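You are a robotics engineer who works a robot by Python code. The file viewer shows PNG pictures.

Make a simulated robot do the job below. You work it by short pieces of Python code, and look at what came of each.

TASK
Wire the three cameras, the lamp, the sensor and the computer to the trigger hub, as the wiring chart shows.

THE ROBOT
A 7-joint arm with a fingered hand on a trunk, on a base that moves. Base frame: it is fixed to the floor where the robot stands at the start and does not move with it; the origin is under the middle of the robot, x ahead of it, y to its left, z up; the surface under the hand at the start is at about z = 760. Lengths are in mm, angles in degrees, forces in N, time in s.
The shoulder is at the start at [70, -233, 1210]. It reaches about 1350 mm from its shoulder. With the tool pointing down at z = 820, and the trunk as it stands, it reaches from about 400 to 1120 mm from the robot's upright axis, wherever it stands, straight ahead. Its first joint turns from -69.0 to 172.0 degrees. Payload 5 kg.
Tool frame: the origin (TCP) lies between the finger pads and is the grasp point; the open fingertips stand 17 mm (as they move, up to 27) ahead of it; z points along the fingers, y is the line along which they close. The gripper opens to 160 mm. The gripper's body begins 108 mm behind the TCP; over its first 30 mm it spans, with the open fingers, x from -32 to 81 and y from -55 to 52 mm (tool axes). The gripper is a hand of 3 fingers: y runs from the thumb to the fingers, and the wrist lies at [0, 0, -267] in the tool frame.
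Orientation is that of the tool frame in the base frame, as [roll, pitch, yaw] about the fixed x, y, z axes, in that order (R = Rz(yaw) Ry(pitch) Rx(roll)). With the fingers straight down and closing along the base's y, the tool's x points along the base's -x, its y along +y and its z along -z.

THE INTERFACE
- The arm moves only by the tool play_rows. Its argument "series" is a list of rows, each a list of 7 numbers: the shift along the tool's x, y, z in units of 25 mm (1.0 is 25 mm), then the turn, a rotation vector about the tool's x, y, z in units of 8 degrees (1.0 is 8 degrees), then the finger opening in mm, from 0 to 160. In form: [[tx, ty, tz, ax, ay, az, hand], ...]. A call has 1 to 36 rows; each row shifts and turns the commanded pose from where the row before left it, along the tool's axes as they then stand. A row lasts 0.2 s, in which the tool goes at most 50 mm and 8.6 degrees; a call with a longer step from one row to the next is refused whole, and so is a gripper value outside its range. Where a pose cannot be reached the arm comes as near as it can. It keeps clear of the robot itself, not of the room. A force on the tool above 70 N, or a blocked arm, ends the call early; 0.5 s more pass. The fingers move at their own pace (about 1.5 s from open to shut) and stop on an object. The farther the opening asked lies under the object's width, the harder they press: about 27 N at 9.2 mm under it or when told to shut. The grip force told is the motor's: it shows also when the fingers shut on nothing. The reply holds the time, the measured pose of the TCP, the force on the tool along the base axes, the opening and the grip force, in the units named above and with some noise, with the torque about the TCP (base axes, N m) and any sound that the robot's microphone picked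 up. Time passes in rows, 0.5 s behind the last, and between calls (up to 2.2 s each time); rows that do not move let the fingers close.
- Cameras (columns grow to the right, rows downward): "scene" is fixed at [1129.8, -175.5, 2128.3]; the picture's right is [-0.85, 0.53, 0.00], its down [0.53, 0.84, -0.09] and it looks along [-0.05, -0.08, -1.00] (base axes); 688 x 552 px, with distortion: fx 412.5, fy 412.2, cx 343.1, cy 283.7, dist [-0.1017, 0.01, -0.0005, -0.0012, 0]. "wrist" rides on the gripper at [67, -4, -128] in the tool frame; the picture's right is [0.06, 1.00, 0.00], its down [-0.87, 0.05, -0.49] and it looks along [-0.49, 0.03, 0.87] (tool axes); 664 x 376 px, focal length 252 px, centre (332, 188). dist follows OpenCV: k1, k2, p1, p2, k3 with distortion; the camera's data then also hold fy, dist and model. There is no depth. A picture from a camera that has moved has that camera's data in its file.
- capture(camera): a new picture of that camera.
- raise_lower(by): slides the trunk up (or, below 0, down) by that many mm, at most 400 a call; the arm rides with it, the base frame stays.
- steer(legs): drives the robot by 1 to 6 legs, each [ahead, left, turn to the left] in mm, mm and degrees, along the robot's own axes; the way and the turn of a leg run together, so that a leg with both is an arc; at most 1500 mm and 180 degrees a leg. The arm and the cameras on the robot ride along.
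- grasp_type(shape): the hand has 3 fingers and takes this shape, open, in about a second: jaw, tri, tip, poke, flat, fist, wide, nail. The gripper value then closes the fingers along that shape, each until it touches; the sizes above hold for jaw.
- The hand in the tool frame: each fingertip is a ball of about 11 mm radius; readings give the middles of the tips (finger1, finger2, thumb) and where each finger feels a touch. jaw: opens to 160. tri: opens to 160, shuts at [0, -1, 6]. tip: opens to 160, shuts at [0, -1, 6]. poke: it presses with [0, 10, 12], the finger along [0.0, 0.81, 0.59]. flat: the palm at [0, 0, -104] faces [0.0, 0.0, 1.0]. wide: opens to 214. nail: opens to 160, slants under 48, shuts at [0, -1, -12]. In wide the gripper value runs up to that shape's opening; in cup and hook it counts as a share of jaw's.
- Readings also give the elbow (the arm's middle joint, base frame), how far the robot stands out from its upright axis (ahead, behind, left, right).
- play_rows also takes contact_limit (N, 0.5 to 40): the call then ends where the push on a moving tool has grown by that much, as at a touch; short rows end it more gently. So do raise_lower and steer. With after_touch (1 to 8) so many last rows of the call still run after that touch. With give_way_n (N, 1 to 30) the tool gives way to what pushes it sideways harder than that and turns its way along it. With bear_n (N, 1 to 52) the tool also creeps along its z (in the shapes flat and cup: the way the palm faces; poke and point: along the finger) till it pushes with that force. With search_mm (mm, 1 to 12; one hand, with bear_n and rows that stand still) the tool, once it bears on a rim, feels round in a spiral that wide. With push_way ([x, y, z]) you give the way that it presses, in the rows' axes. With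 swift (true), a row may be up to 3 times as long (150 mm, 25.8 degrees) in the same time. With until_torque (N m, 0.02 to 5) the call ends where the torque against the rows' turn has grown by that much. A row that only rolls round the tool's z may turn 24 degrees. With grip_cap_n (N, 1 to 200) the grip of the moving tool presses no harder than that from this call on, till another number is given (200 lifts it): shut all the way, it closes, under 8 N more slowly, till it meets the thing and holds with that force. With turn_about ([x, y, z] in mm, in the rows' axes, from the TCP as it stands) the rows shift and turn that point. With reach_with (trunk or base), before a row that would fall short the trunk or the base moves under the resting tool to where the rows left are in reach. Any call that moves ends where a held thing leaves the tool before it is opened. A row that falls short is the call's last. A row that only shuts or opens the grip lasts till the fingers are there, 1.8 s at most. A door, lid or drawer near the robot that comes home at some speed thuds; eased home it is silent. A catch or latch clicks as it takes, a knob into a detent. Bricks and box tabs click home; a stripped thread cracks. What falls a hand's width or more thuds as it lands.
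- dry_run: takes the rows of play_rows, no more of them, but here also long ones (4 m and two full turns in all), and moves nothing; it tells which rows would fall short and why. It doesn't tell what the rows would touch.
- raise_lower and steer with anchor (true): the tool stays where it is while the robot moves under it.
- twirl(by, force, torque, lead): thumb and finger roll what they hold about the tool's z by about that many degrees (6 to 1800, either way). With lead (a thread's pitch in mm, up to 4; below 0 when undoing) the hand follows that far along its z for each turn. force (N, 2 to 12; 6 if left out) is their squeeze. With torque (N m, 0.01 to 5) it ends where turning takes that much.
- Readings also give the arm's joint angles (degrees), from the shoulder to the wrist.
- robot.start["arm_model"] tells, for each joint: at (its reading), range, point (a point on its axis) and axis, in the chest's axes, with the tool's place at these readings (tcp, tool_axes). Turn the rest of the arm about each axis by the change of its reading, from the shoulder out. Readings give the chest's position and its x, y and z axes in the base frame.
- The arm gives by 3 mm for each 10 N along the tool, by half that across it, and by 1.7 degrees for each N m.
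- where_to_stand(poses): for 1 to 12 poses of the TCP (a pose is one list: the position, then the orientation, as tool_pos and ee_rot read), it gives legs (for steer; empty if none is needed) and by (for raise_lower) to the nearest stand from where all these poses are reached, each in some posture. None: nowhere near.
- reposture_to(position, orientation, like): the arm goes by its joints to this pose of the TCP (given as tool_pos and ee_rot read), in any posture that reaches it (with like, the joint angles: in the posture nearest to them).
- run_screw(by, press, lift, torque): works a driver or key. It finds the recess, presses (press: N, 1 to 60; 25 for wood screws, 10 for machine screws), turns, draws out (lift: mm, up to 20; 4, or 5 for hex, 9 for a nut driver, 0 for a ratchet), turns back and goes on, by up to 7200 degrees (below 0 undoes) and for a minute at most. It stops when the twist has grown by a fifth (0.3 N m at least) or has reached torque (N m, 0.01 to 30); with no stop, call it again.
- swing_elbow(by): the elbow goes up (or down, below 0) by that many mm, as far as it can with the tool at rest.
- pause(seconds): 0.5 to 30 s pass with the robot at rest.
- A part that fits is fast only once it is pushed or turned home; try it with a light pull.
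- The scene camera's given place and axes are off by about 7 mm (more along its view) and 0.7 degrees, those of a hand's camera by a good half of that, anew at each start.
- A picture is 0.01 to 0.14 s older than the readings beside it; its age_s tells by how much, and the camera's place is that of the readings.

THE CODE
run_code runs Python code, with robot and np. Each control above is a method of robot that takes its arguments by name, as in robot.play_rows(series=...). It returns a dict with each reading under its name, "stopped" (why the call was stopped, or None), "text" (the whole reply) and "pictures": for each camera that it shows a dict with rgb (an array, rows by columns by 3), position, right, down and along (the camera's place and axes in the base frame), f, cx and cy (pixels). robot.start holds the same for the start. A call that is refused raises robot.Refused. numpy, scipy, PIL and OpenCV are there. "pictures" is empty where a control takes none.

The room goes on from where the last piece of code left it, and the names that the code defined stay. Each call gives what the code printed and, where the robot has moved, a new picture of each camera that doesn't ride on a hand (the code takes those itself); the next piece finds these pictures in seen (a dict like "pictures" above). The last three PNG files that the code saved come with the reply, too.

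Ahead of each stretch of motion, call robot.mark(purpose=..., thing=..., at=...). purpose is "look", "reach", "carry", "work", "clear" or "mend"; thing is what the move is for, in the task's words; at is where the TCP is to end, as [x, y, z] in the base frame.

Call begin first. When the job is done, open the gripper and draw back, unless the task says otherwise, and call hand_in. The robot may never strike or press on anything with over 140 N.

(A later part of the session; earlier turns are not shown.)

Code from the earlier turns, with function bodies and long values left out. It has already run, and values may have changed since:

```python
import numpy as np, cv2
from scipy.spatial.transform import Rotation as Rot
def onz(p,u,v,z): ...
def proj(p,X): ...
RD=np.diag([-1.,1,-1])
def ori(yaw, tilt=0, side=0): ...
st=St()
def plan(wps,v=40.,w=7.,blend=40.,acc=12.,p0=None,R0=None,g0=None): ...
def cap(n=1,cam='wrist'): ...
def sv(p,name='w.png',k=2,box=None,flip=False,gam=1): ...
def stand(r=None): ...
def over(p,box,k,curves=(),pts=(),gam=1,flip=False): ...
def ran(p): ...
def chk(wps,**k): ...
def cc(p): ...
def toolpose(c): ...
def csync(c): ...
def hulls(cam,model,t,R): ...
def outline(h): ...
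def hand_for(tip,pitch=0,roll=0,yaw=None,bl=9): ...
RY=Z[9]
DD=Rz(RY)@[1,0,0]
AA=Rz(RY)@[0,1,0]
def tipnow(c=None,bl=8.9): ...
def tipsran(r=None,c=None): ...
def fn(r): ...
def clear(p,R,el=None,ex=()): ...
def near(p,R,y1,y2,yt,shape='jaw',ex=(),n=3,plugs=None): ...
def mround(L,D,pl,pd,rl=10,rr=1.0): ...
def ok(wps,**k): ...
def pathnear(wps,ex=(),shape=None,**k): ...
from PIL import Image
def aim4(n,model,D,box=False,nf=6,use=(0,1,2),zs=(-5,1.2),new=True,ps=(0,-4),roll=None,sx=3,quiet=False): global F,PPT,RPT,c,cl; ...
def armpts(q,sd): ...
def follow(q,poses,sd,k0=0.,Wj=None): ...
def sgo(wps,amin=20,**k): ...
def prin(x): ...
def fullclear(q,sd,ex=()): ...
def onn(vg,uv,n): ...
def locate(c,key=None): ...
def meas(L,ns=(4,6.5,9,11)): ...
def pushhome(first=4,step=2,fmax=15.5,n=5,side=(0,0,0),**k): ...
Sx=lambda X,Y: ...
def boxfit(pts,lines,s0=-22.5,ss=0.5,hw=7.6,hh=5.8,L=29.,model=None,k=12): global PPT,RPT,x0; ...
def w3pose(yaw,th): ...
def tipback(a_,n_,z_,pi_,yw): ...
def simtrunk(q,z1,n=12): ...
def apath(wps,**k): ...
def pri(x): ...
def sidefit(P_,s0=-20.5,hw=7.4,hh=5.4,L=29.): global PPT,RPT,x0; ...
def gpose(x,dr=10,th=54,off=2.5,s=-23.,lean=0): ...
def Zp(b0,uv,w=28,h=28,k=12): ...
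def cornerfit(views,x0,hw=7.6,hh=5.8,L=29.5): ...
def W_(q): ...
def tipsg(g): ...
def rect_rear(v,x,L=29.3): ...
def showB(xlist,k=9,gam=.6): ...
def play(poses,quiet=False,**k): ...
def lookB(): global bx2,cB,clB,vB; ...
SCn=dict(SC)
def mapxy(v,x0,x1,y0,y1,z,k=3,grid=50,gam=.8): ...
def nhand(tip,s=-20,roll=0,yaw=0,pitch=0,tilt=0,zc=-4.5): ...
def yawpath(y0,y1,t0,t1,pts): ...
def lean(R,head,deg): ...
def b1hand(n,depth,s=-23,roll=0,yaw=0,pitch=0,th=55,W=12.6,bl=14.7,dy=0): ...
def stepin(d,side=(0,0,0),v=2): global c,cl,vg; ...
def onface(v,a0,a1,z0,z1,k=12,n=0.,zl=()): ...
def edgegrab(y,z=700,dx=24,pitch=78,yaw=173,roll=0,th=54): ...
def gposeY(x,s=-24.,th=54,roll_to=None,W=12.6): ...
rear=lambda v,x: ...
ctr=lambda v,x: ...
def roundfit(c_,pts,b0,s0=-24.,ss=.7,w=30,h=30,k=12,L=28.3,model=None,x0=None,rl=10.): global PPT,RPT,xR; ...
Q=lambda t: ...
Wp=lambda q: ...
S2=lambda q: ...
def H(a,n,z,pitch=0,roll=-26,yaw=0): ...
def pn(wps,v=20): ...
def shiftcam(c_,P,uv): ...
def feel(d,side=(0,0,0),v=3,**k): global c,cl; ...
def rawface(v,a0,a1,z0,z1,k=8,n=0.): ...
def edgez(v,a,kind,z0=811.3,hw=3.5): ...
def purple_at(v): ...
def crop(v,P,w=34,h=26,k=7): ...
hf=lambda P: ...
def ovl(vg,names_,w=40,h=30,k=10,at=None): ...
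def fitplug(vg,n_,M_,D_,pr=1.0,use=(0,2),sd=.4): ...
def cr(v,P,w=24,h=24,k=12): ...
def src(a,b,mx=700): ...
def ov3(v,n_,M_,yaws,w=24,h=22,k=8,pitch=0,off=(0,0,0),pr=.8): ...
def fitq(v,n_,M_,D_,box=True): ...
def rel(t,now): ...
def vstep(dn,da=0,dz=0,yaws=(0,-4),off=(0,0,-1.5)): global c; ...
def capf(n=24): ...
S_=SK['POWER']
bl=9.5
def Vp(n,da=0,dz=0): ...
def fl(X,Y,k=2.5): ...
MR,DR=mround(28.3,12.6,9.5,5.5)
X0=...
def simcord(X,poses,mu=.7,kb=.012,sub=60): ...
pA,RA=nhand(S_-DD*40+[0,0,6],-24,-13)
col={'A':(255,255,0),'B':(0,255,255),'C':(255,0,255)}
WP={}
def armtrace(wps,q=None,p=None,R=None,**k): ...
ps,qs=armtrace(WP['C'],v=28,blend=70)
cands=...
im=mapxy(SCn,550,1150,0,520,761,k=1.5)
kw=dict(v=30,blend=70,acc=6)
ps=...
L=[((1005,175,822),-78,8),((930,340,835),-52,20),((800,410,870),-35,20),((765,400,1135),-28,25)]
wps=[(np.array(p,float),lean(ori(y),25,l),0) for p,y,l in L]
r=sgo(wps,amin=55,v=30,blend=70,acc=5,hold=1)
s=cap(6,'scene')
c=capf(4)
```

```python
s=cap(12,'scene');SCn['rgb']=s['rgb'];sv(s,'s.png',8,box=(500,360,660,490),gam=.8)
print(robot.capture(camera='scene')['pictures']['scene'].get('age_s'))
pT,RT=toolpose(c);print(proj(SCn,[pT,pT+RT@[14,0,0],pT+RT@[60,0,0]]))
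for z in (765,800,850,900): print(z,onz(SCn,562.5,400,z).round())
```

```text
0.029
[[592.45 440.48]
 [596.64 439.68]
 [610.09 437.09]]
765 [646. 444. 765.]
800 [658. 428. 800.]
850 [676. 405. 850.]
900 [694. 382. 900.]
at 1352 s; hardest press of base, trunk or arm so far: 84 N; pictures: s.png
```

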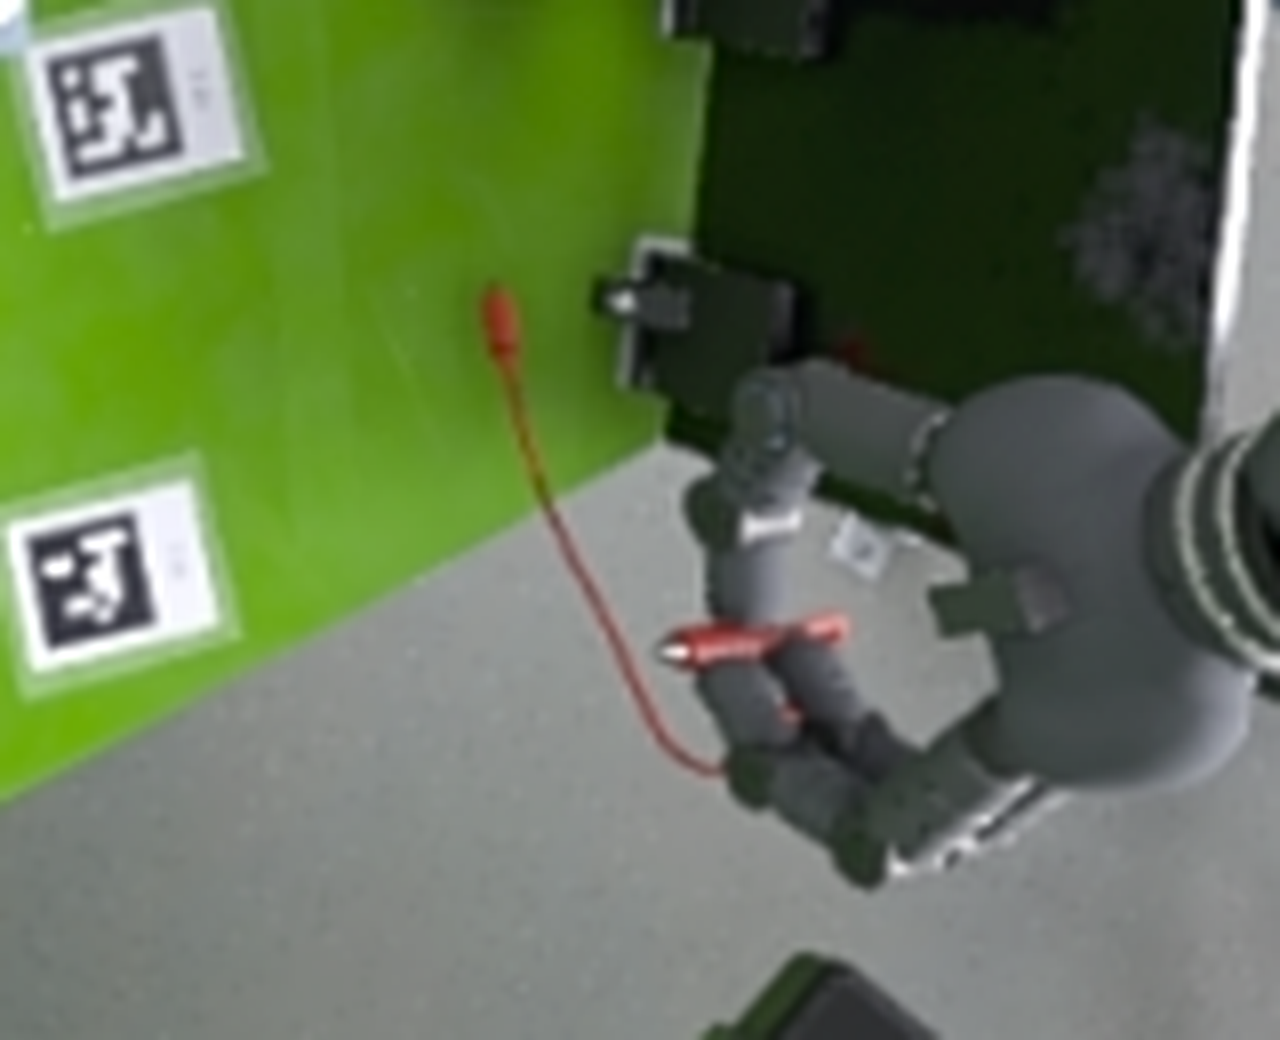

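```python
RPT,PPT=RD.T.copy(),np.array([-24.6,-0.6,-2.0])
pA,RA=hand_for(S_-DD*40+[0,0,5],pitch=0,roll=-13,yaw=RY,bl=bl)
L=[((812,335,1135),-28,36),((790,300,1050),-28,28),((715,235,960),RY,10)]
wps=[(np.array(p,float),lean(ori(y),20,l),0) for p,y,l in L]+[(pA,RA,0)]
kw=dict(v=20,blend=45,acc=4,w=5)
ps,qs=armtrace(wps,**kw)
for (p,R),q in list(zip(ps,qs))[::3]:
    pts,pw=armpts(q,stand());print(p.round(),q.round(),fullclear(q,stand()),clear(p,R),pts[4].round(),pts[5].round())
print(pathnear(wps),ok(wps,**kw))
```

```text
[ 765.  400. 1135.] [ 76.  79. -82. 126. -76. -28. 116.] (166, 'rig') (134, 'rig') [ 666.  338. 1479.] [ 657.  356. 1387.]
[ 779.  381. 1135.] [ 75.  82. -82. 126. -72. -31. 113.] (166, 'rig') (129, 'rig') [ 666.  314. 1472.] [ 657.  335. 1380.]
[ 804.  340. 1127.] [ 72.  87. -84. 127. -63. -37. 105.] (165, 'rig') (125, 'rig') [ 667.  262. 1448.] [ 659.  292. 1359.]
[ 798.  314. 1083.] [ 69.  89. -87. 125. -57. -36. 100.] (159, 'rig') (149, 'rig') [ 673.  238. 1410.] [ 663.  271. 1322.]
[ 777.  289. 1036.] [ 67.  89. -89. 123. -56. -32.  99.] (154, 'rig') (167, 'rig') [ 678.  225. 1377.] [ 665.  254. 1288.]
[744. 260. 995.] [ 65.  89. -91. 122. -57. -27.  99.] (152, 'rig') (154, 'lens240') [ 681.  215. 1351.] [ 665.  238. 1261.]
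[720. 230. 957.] [ 64.  87. -92. 118. -62. -21.  98.] (136, 'rig') (124, 'lens240') [ 697.  216. 1323.] [ 677.  229. 1231.]
[716. 199. 923.] [ 64.  82. -93. 110. -71. -14.  98.] (96, 'rig') (85, 'lens240') [ 742.  243. 1289.] [ 718.  238. 1198.]
[717. 185. 909.] [ 63.  79. -93. 106. -76. -11.  98.] (83, 'rig') (66, 'lens240') [ 764.  256. 1270.] [ 738.  243. 1180.]
24 clear (66, 'lens240') | every row is in reach
[('tops', (48.5, 'f20.75')), ('A_TRIG', (60.3, 'th1.0')), ('lens240', (61.5, 'f20.25')), ('rig', (123.8, 'palm'))] True
at 1352 s; hardest press of base, trunk or arm so far: 84 N; pictures: scene
```

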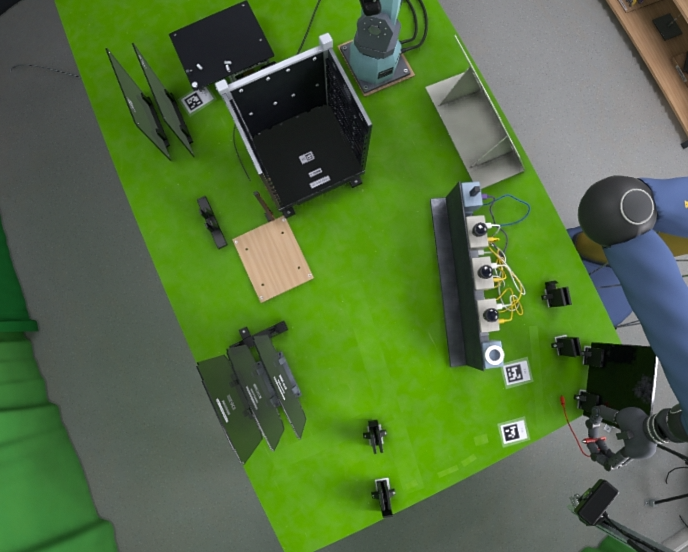

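```python
L=[((852,368,1138),-28,38),((835,335,1040),-28,30)]
wps=[(np.array(p,float),lean(ori(y),20,l),0) for p,y,l in L]
r=sgo(wps,amin=70,hold=1,**kw);print(r['joint angles'],r['fingertips'],r.get('touch'))
s=cap(6,'scene');SCn['rgb']=s['rgb'];sv(s,'s.png',6,box=(470,330,660,490),gam=.8)
c=capf(4);sv(c,'w.png',2,flip=True)
```

```text
14 clear (99, 'rig') | every row is in reach
arm ((113, 'rig'), 8, array([ 67.,  84., -88., 118., -53., -35.,  97.]), array([ 607., -132., 1500.]))
t 1355.0 pos [835.8, 336.2, 1040.2] rot [156.5, 19.5, 147.7] F [0.4, 0.1, 0.9] M [0.02, -0.01, -0.02] w 2.3 gf 9.8 stop None
[64.4, 84.4, -85.2, 118.3, -52.8, -36.4, 96.6] [[15.2, 10.1, -11.7], [-14.5, 11.6, -11.8], [-0.6, -15.3, -13.1]] [[9.0, 1.8, -1.7], [-8.8, 4.8, -1.5], [-4.2, -7.1, -1.5]]
at 1356 s; hardest press of base, trunk or arm so far: 84 N; pictures: scene, s.png, w.png
```

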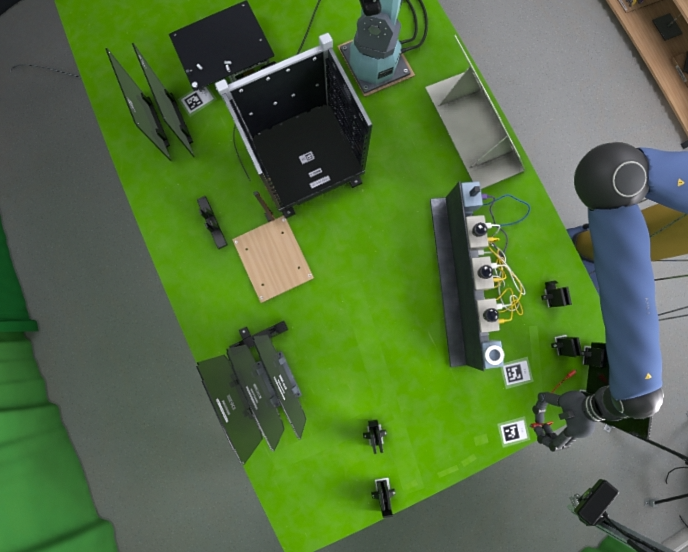

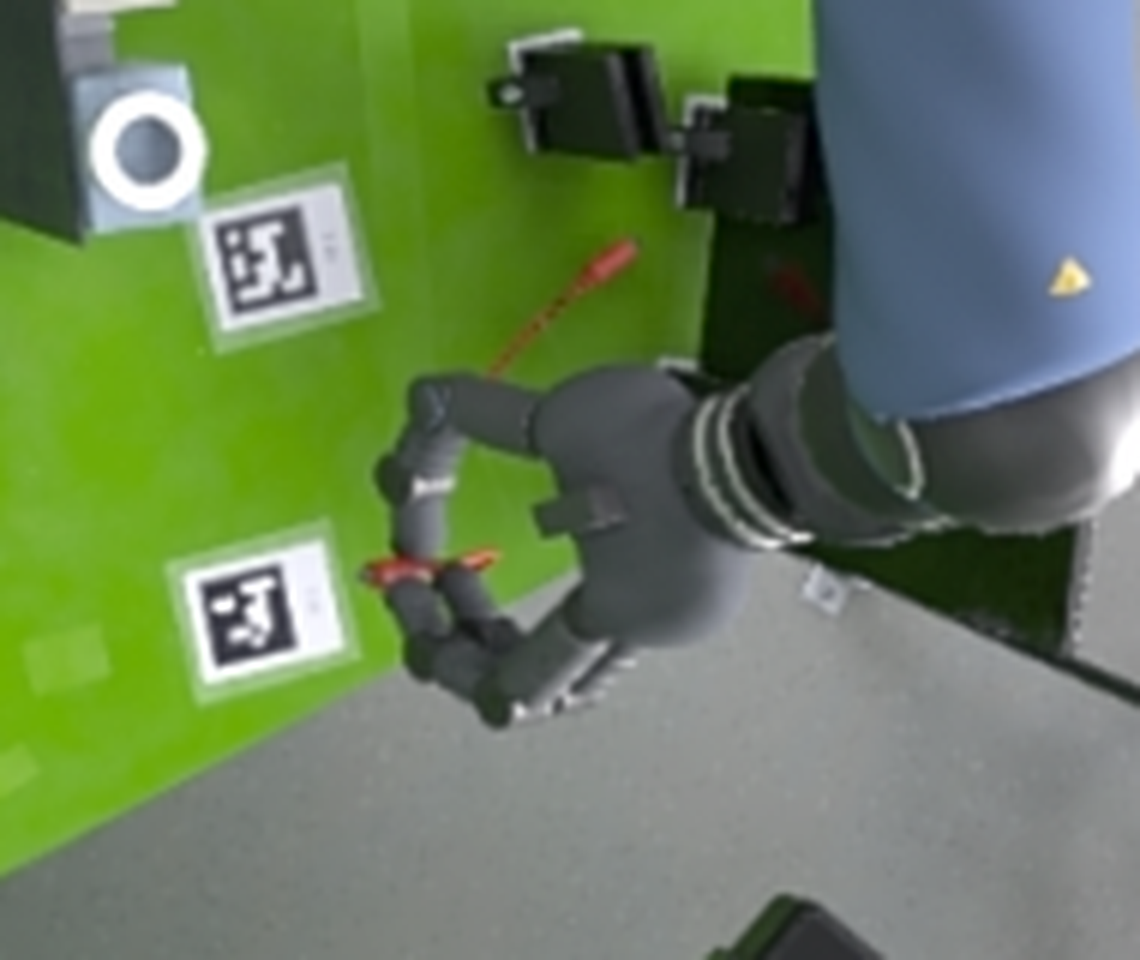

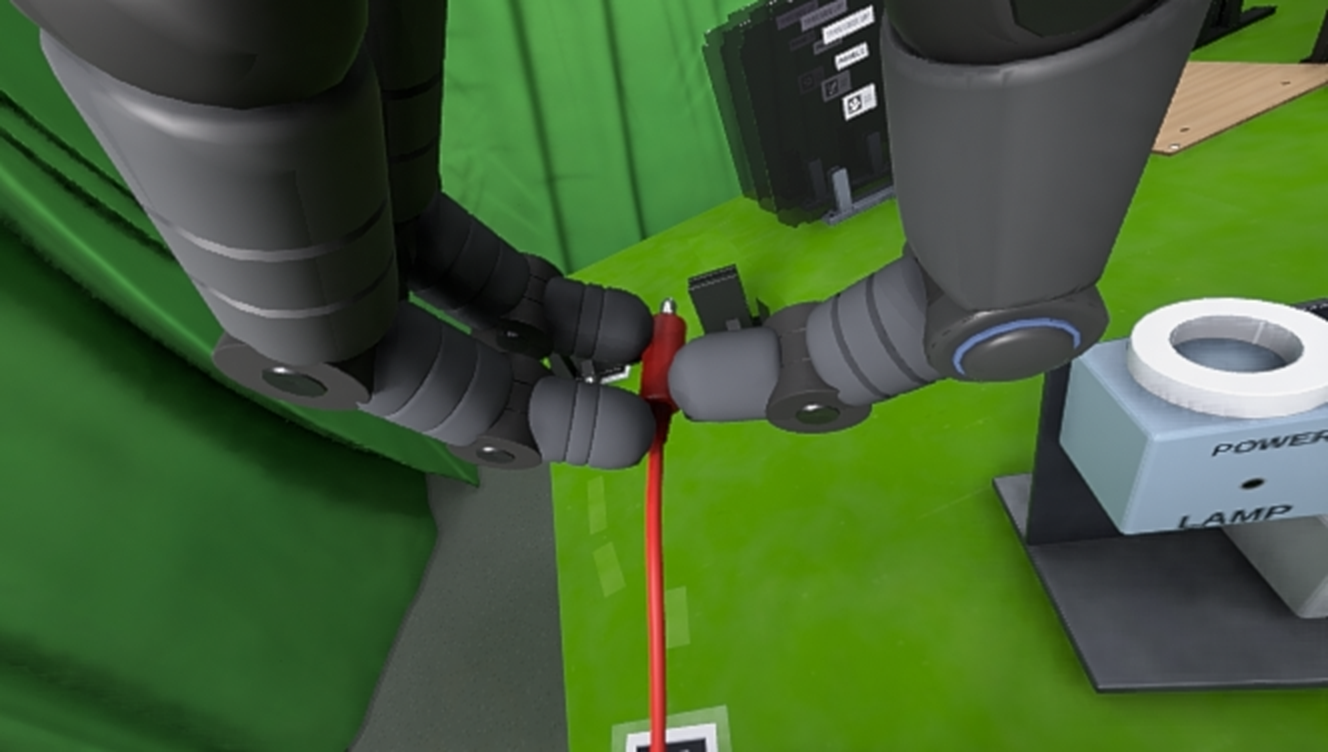

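```python
for u in ((574,371),(567,378),(552,392)): print(onz(SCn,*u,766).round())
L=[((870,280,1058),-28,36),((895,235,1070),-28,38)]
wps=[(np.array(p,float),lean(ori(y),20,l),0) for p,y,l in L];print(pathnear(wps))
r=sgo(wps,amin=70,hold=1,v=16,blend=40,acc=4,w=5);print(r['joint angles'],r['fingertips'],r.get('touch'))
s=cap(6,'scene');SCn['rgb']=s['rgb'];sv(s,'s.png',6,box=(450,310,640,470),gam=.8)
c=capf(4);sv(c,'w.png',2,flip=True)
```

```text
[558. 385. 766.]
[592. 390. 766.]
[662. 400. 766.]
[('lens240', (105.1, 'th1.0')), ('rig', (110.3, 'wrist')), ('tops', (120.9, 'th1.0'))]
11 clear (109, 'rig') | every row is in reach
arm ((112, 'rig'), 26, array([ 62.,  96., -87., 117., -35., -32.,  80.]), array([ 541., -209., 1545.]))
t 1358.0 pos [895.8, 235.3, 1070.9] rot [149.9, 24.1, 145.1] F [-0.3, 0.2, -0.3] M [-0.03, 0.02, 0.02] w 2.1 gf 10.3 stop None
[67.4, 95.8, -91.6, 117.0, -35.6, -33.3, 80.5] [[14.3, 9.9, -10.7], [-14.5, 11.6, -11.8], [-0.6, -15.3, -13.1]] [[9.0, 2.3, -1.6], [-8.6, 5.0, -1.5], [-5.7, -7.2, -2.1]]
at 1358 s; hardest press of base, trunk or arm so far: 84 N; pictures: scene, s.png, w.png
```

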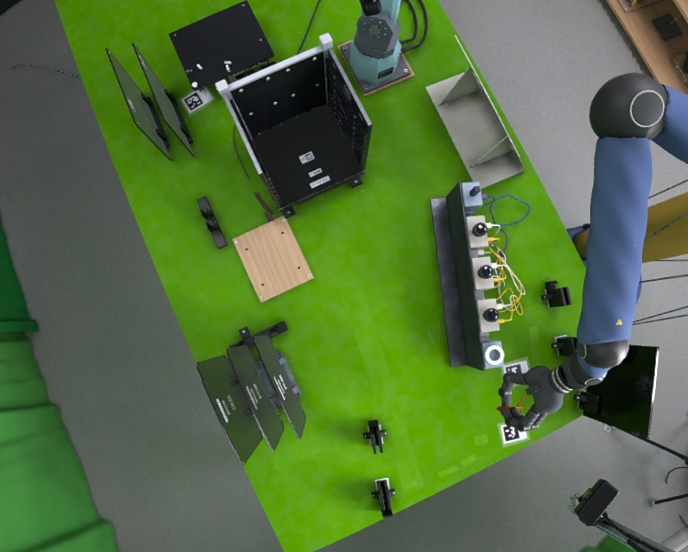

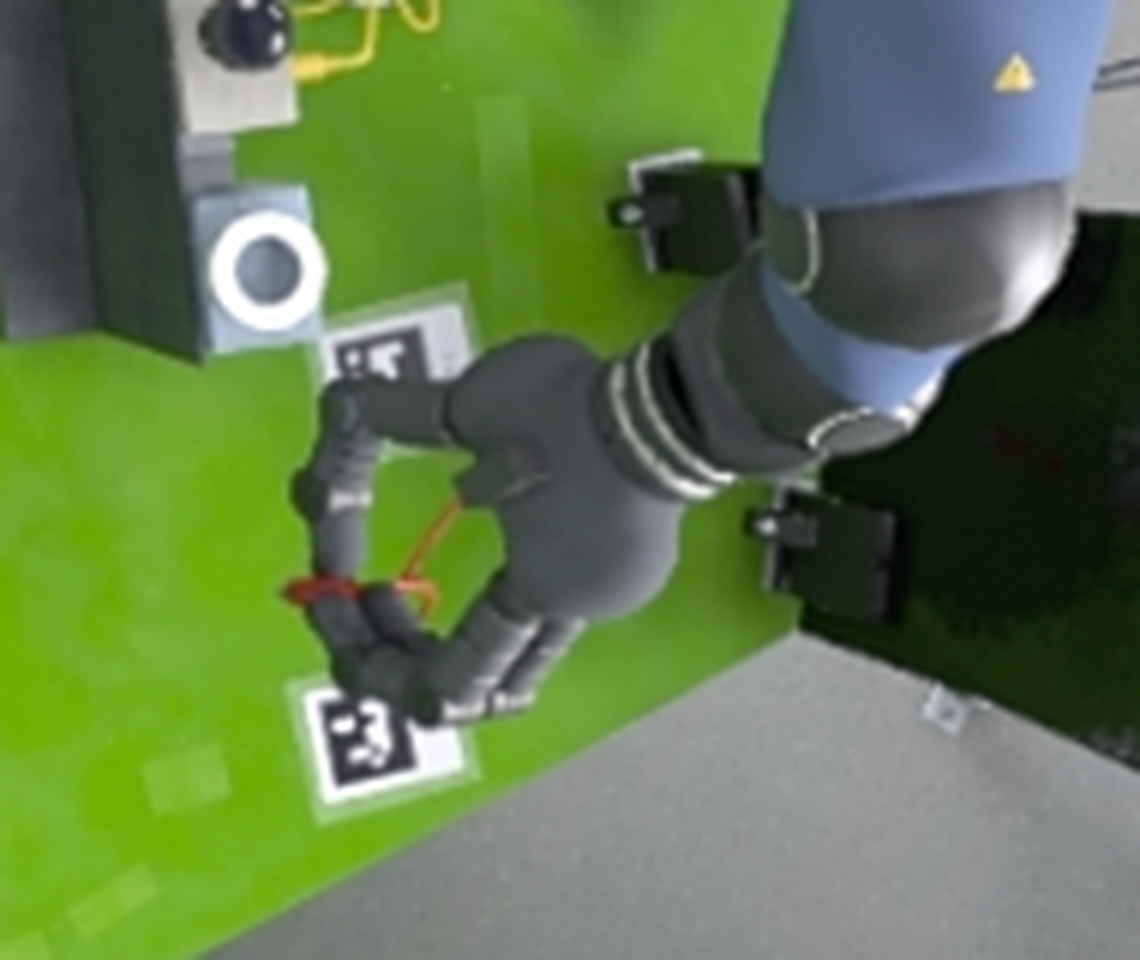

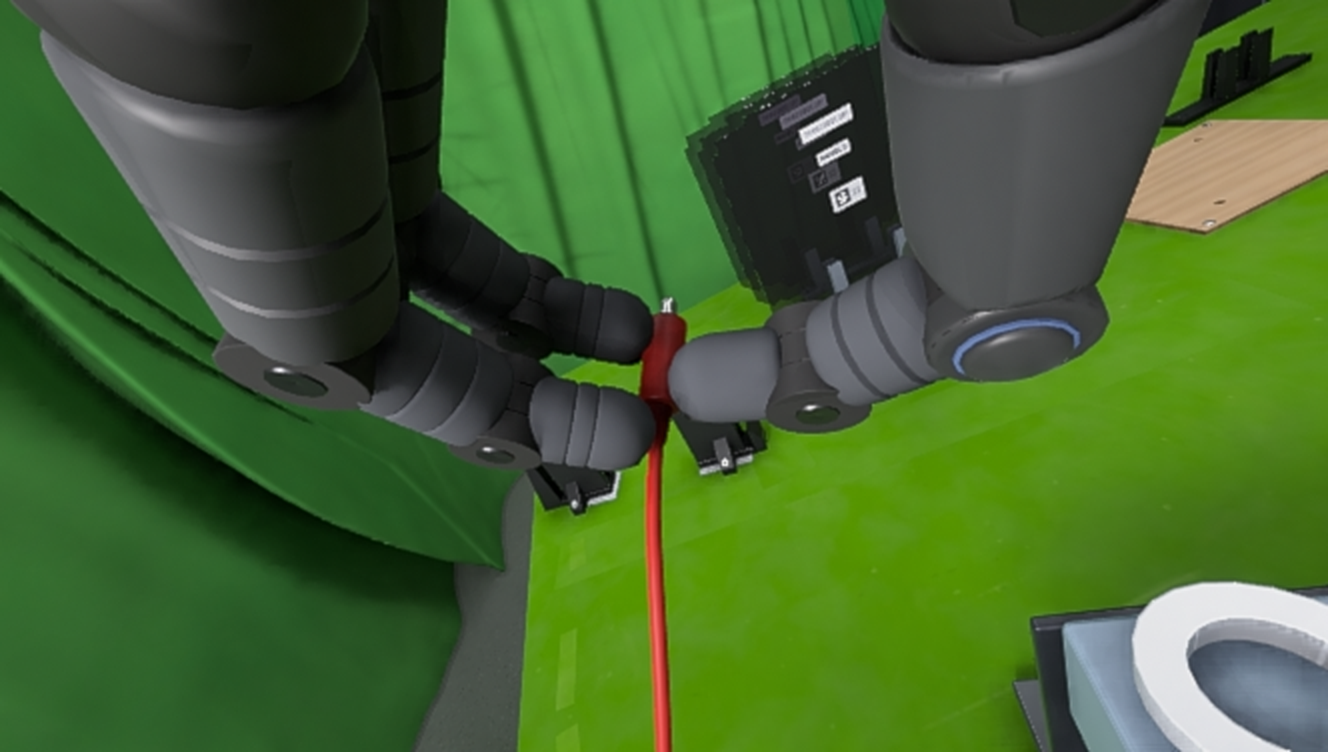

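```python
L=[((935,262,985),-28,36),((880,305,925),-28,26),((745,262,925),RY,12)]
wps=[(np.array(p,float),lean(ori(y),20,l),0) for p,y,l in L]+[(pA,RA,0)];print(pathnear(wps))
r=sgo(wps,amin=65,hold=2,v=20,blend=50,acc=4,w=5);print(r['joint angles'],r['fingertips'],r.get('touch'))
s=cap(6,'scene');SCn['rgb']=s['rgb'];sv(s,'s.png',6,box=(450,310,640,470),gam=.8)
keep=(st.p.copy(),st.R.copy())
c=capf(16);cl=locate(c);aim4('POWER',MR,DR,new=False,zs=(-2.5,1.0));print(ran(toolpose(cl)[0])-ran(keep[0]))
```

```text
[('tops', (39.9, 'th1.75')), ('lens240', (50.7, 'th2.0')), ('A_TRIG', (60.3, 'th1.0')), ('rig', (104.5, 'wrist'))]
26 clear (66, 'lens240') | every row is in reach
arm ((80, 'rig'), 8, array([ 66.,  79., -96., 106., -76., -10.,  98.]), array([ 631.,  -94., 1469.]))
t 1364.6 pos [717.2, 187.0, 908.8] rot [-166.8, -0.1, 153.6] F [0.4, 0.5, -0.2] M [-0.03, 0.01, -0.04] w 2.1 gf 9.8 stop None
[68.0, 79.0, -98.4, 106.0, -75.3, -10.6, 98.3] [[14.3, 9.9, -10.7], [-14.5, 11.6, -11.8], [-0.6, -15.3, -13.1]] [[9.7, 3.3, -2.4], [-9.2, 5.1, -1.6], [-6.5, -7.5, -1.4]]
sockets ['POWER'] shift [ 1.49 -0.48  0.19  0.01  0.03 -0.01] res 0.024
sc 45 ypr [ -2.11   5.17 -13.07] sd [0.39 0.34 0.63 0.19 0.73 0.01] PPT [-24.86  -1.3   -1.42] [-1.   -0.01  0.09]
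tip minus socket (a,n,z) [ 1.87 40.43  3.06]
[ 3.06  0.65 -0.63]
at 1365 s; hardest press of base, trunk or arm so far: 84 N; pictures: scene, s.png, w.png, f.png
```

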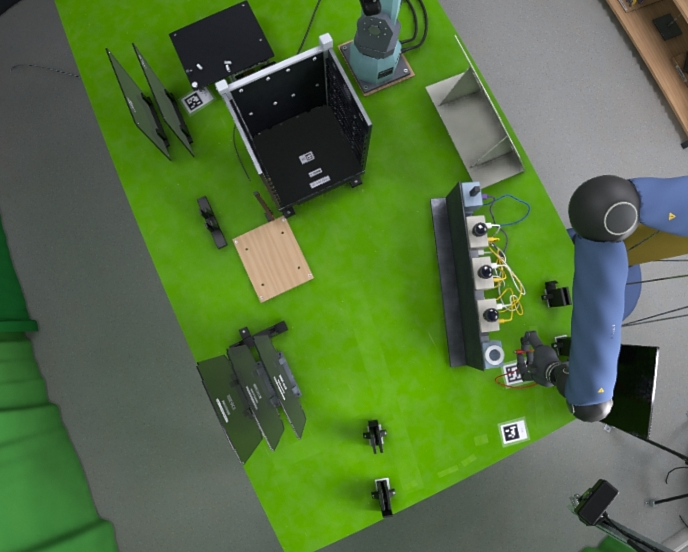

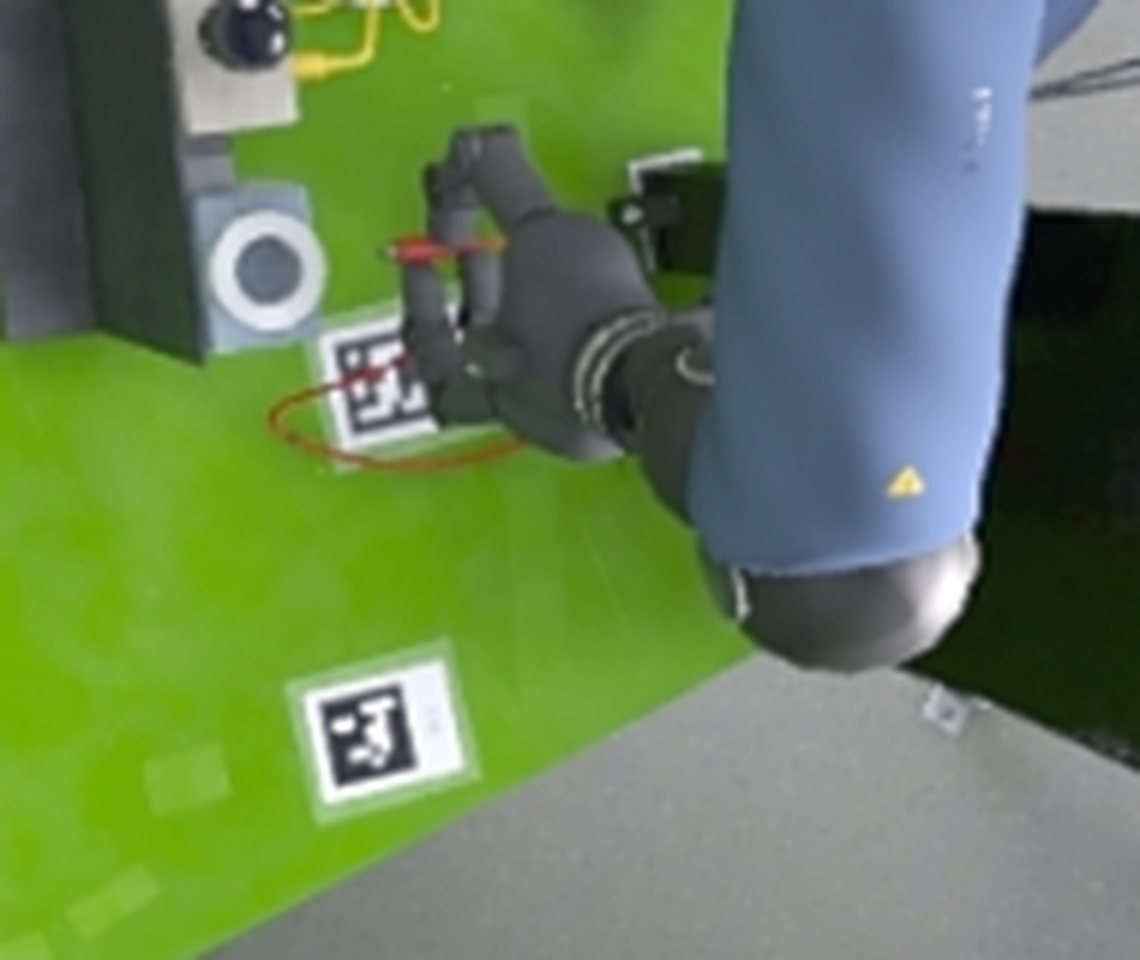

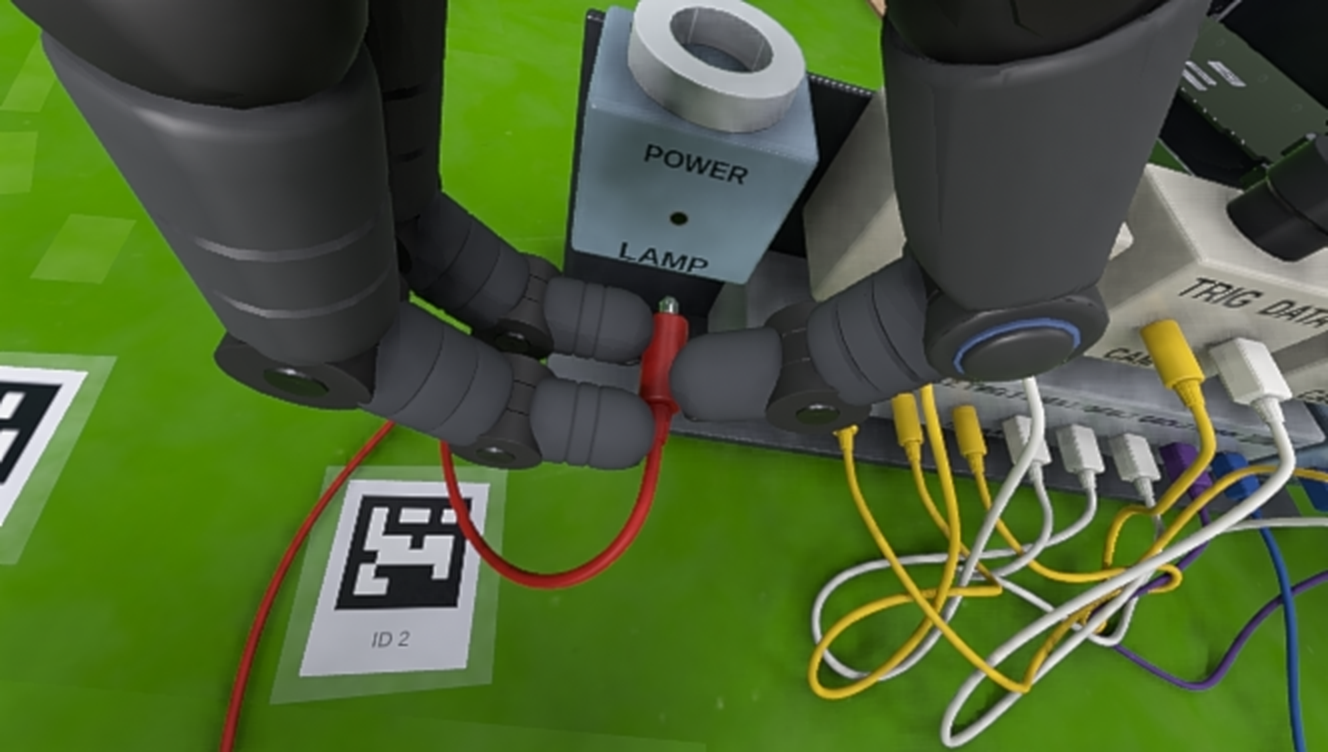

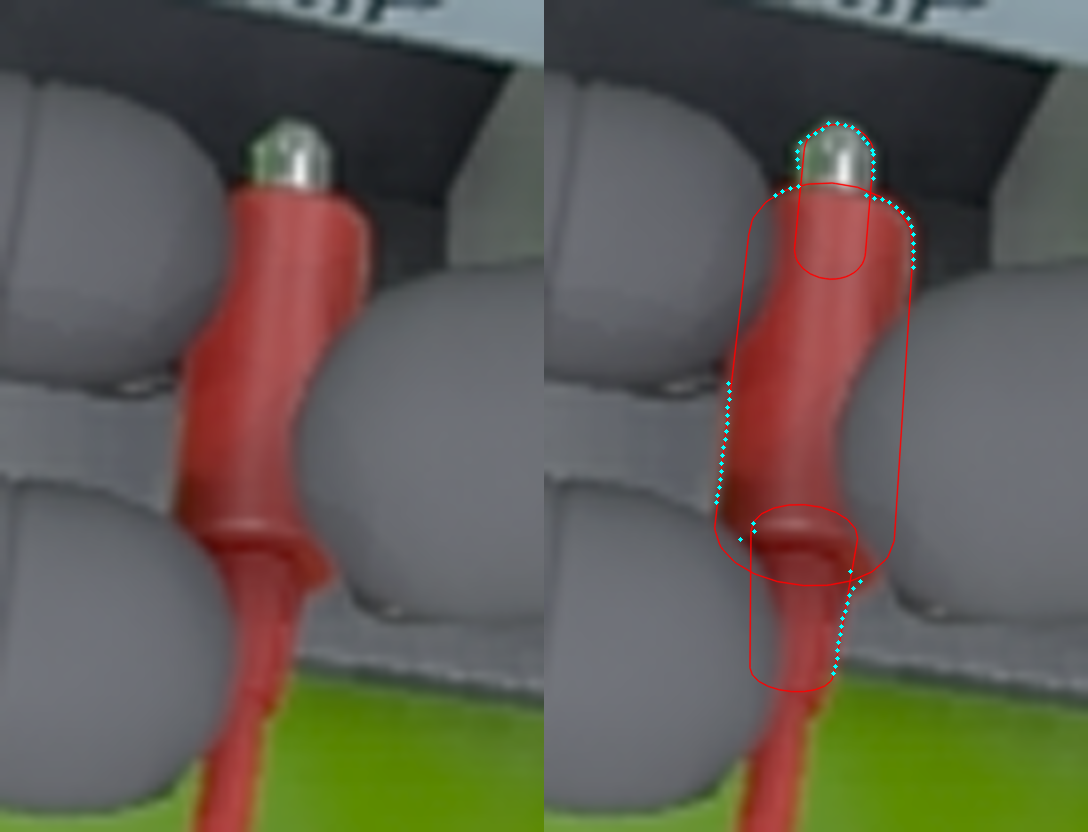

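```python
RPT=Rot.align_vectors([[-1,-0.012,0.02]],[RD.T[:,0]])[0].as_matrix()@RD.T;PPT=np.array([-24.6,-1.25,-2.1]);bl=9.2
MR,DR=mround(28.3,12.6,9.2,5.5)
p,R=hand_for(S_-DD*3,pitch=0,roll=-13,yaw=RY,bl=bl);pm,Rm=hand_for(S_-DD*18+[0,0,1],pitch=0,roll=-13,yaw=RY,bl=bl)
wps=[(pm,Rm,0),(p,R,0)];print(pathnear(wps),near(*hand_for(S_+DD*6.5,roll=-13,bl=bl),10,11.6,-15.3,'nail',n=3))
r=sgo(wps,amin=45,v=10,w=3,blend=8,acc=4,hold=2);print(fn(r),r['joint angles'])
c=capf(30);cl=locate(c);vg=cc(cl);csync(cl);print('tip',(ran(tipnow(cl,bl))-ran(S_)).round(1))
u=proj(vg,S_)[0];pT,RT=toolpose(cl);b=(int(u[0])-25,int(u[1])-40,int(u[0])+25,int(u[1])+14)
Image.fromarray(np.hstack([over(vg,b,14,gam=.7)[::-1,::-1],over(vg,b,14,[outline(q) for q in hulls(vg,MR,pT+RT@PPT,RT@RPT)],[u],gam=.7)[::-1,::-1]])).save('f.png')
```

```text
[('tops', (12.0, 'f20.5')), ('lens240', (29.2, 'f20.25')), ('A_TRIG', (46.3, 'th1.0'))] [(2.5, 'tops', 'f20.5'), (21.7, 'lens240', 'f20.25'), (45.7, 'A_TRIG', 'th1.0')]
6 clear (38, 'lens240') | every row is in reach
arm ((64, 'rig'), 9, array([ 68.,  79., -99., 102., -74., -10.,  93.]), array([ 631.,  -95., 1472.]))
t 1366.2 pos [750.6, 166.4, 904.8] rot [-167.1, 1.1, 154.5] F [-0.1, -0.2, 0.2] M [-0.02, 0.01, 0.0] w 2.1 gf 10.3 stop None
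[ 0.03 -0.17 -0.57] [67.5, 79.6, -97.8, 102.4, -74.5, -11.0, 93.4]
sockets ['H_LAMP'] shift [ 1.63  0.14  0.39 -0.01  0.05  0.01] res 0.0375
tip [-0.4  2.5  1. ]
at 1366 s; hardest press of base, trunk or arm so far: 84 N; pictures: scene, f.png
```

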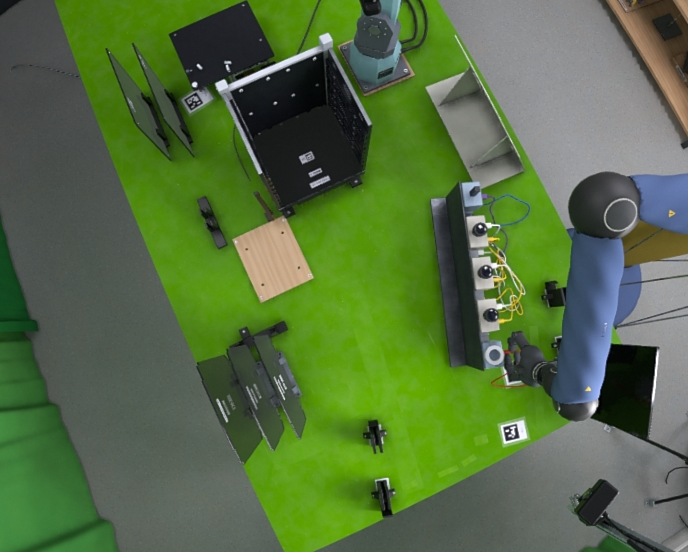

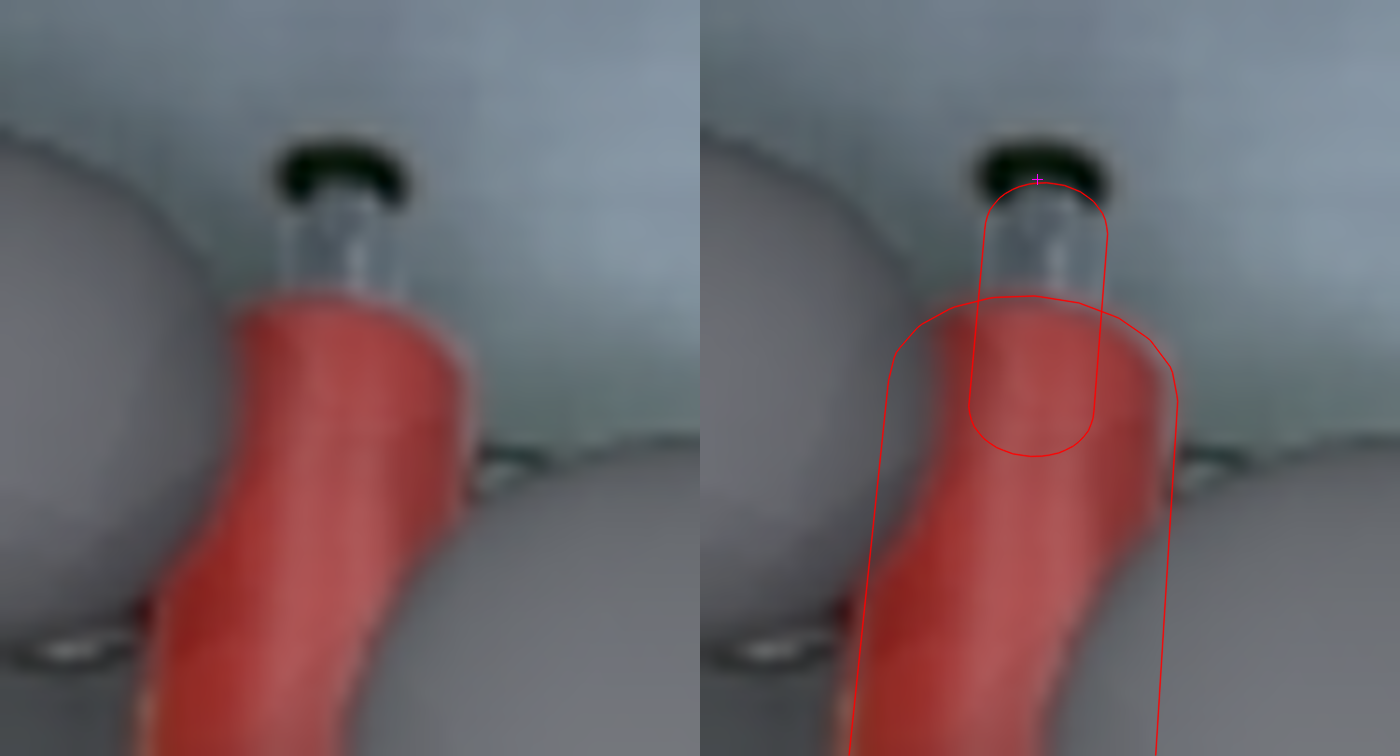

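```python
robot.mark(purpose='work',thing='red plug part-way into LAMP POWER, to take a new grip',at=hand_for(S_+DD*6,roll=-13,bl=bl)[0].round().tolist())
r=stepin(5.0,AA*0.2+[0,0,-0.7]);print(r.get('touch'))
```

```text
F [-0.2  0.9 -0.2] gf 10.2 tip [-0.5 -2.6 -0.2] [[15.3, 9.8, -11.9], [-14.5, 11.6, -11.8], [-0.6, -15.3, -13.1]] None
[[9.3, 2.9, -2.0], [-9.9, 5.5, -1.6], [-5.6, -6.9, -2.1]]
at 1367 s; hardest press of base, trunk or arm so far: 84 N; pictures: scene, z.png
```

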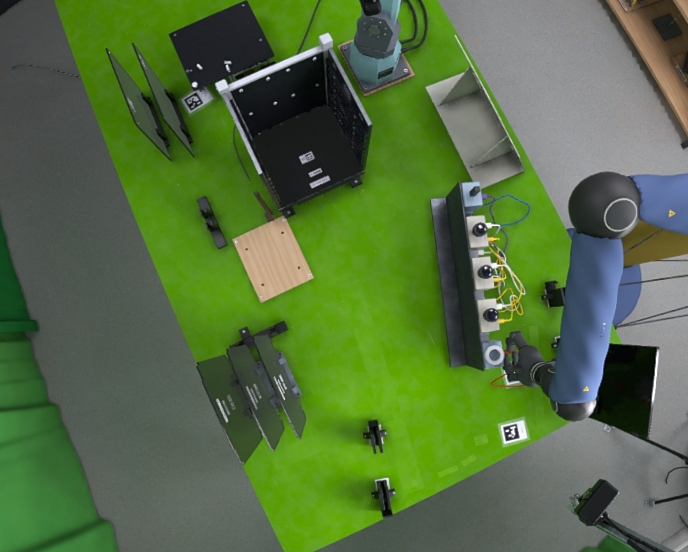

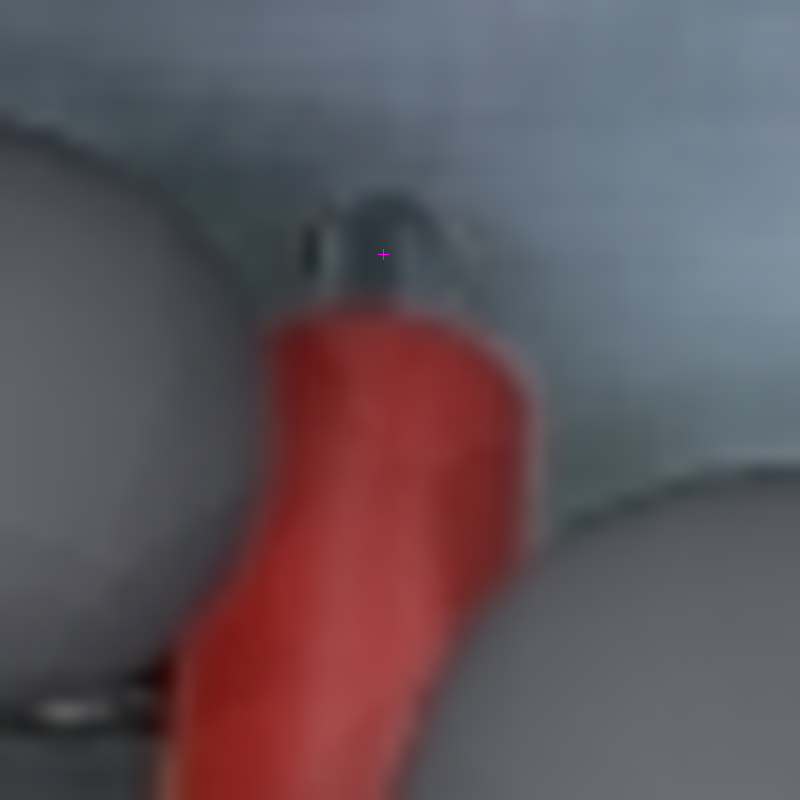

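```python
sh=st.R@np.array([0,0.25,2.0])
r=play([(st.p-DD*0.8+sh*.6,st.R,0),(st.p-DD*0.5+sh,st.R,0)],quiet=True)
r=stepin(3.0);print(r.get('touch'))
```

```text
F [0.7 3.  0.3] gf 9.9 tip [-0.7 -3.9 -2. ] [[15.3, 9.8, -11.9], [-14.5, 11.6, -11.8], [-0.6, -15.3, -13.1]] None
[[9.4, 3.0, -1.8], [-13.3, 5.5, -2.2], [-5.1, -7.3, -2.0]]
at 1369 s; hardest press of base, trunk or arm so far: 84 N; pictures: scene, z.png
```

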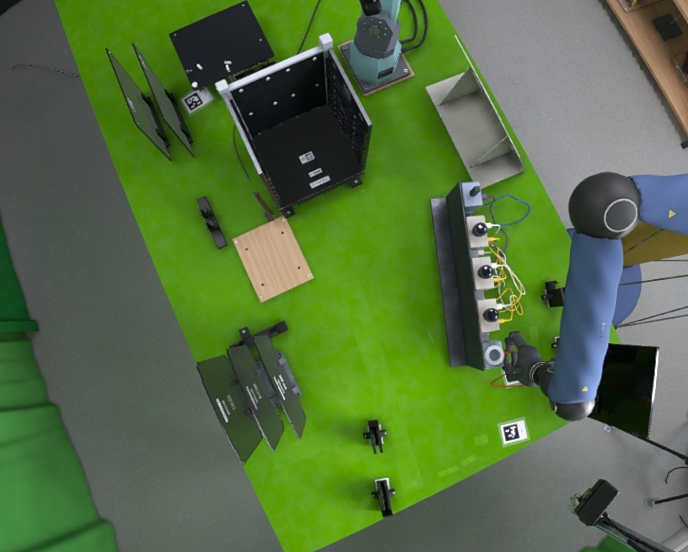

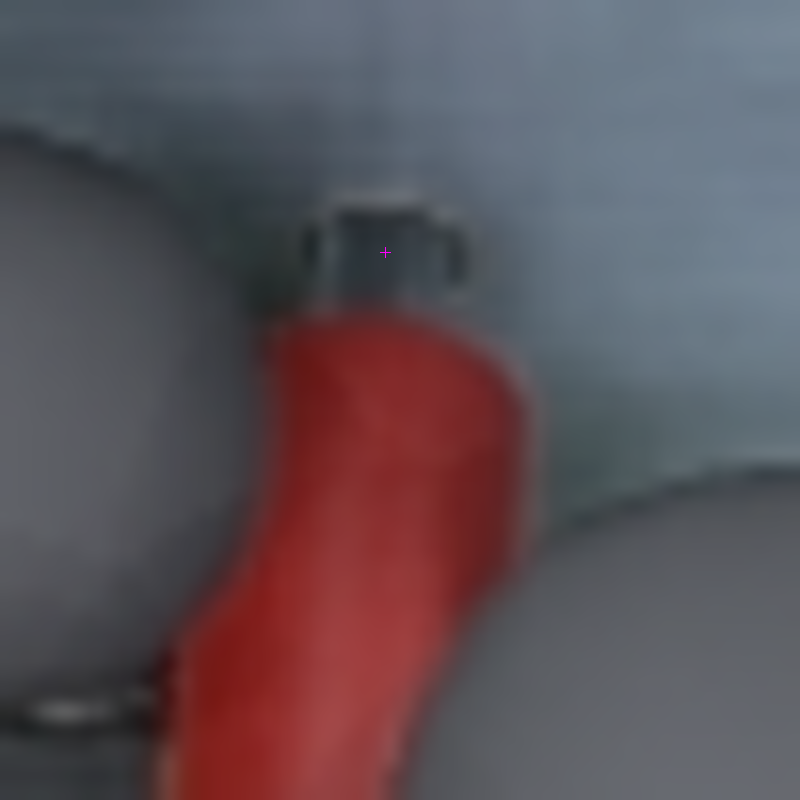

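```python
cprev=c
r=stepin(3.0,AA*0.4);print(r.get('touch'),(tipsran(c=cl)-ran(S_)).round(1))
```

```text
F [-0.5  3.6  0.3] gf 10.4 tip [-0.7 -7.7 -3. ] [[15.1, 9.1, -11.3], [-14.5, 11.6, -11.8], [-0.6, -15.3, -13.1]] None
[[9.2, 3.0, -1.4], [-10.4, 4.5, -3.0], [-5.6, -7.1, -2.2]] [[ 10.9  41.5   2.9]
 [ 13.9  12.    3.4]
 [-12.3  25.6  10.4]]
at 1370 s; hardest press of base, trunk or arm so far: 84 N; pictures: scene, z.png
```

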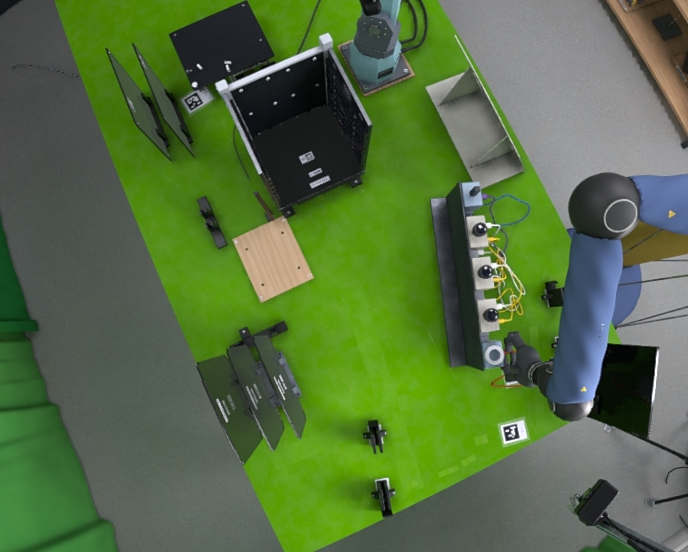

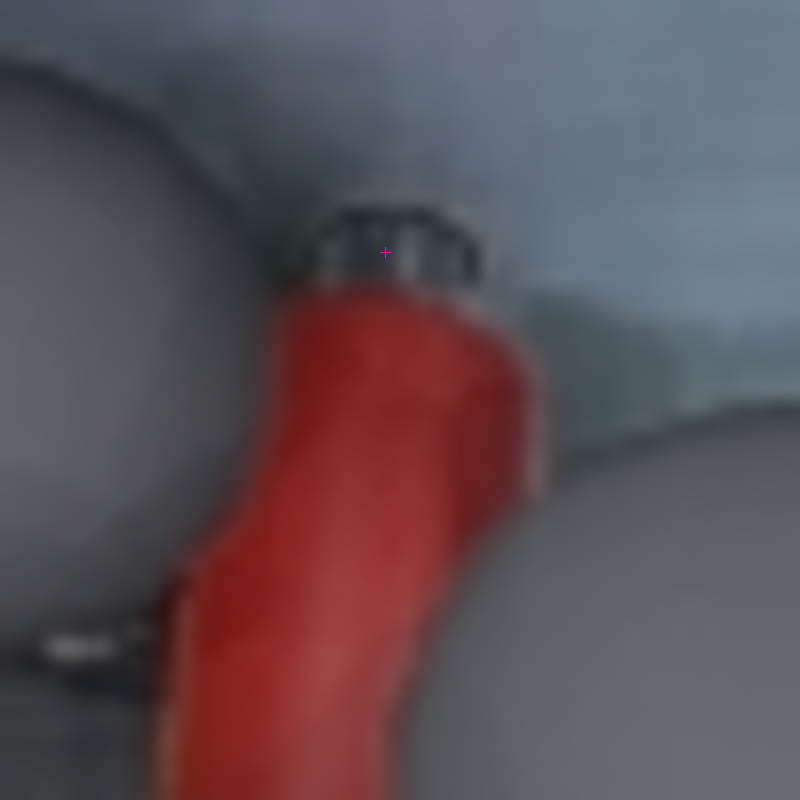

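```python
r=play([(st.p-AA*0.3,st.R,0)]*2,quiet=True,grip_cap_n=22);print(fn(r),r['finger_force'],r['fingertips'])
r=stepin(2.6);print(r.get('touch'),(tipsran(c=cl)-ran(S_)).round(1))
```

```text
[-1.92  3.85  0.  ] 21.8 [[14.9, 9.7, -12.1], [-14.5, 11.6, -11.8], [0.6, -15.2, -12.1]]
F [-0.9  6.9 -0.6] gf 21.9 tip [-0.4 -8.2 -2.1] [[14.9, 8.7, -12.4], [-14.5, 11.6, -11.8], [0.6, -15.2, -12.1]] None
[[9.2, 2.2, -2.2], [-12.1, 4.0, -2.2], [-6.4, -6.7, -1.8]] [[ 11.   40.8   4.9]
 [ 14.1  11.4   4.2]
 [-12.2  26.3  10.3]]
at 1371 s; hardest press of base, trunk or arm so far: 84 N; pictures: scene, z.png
```

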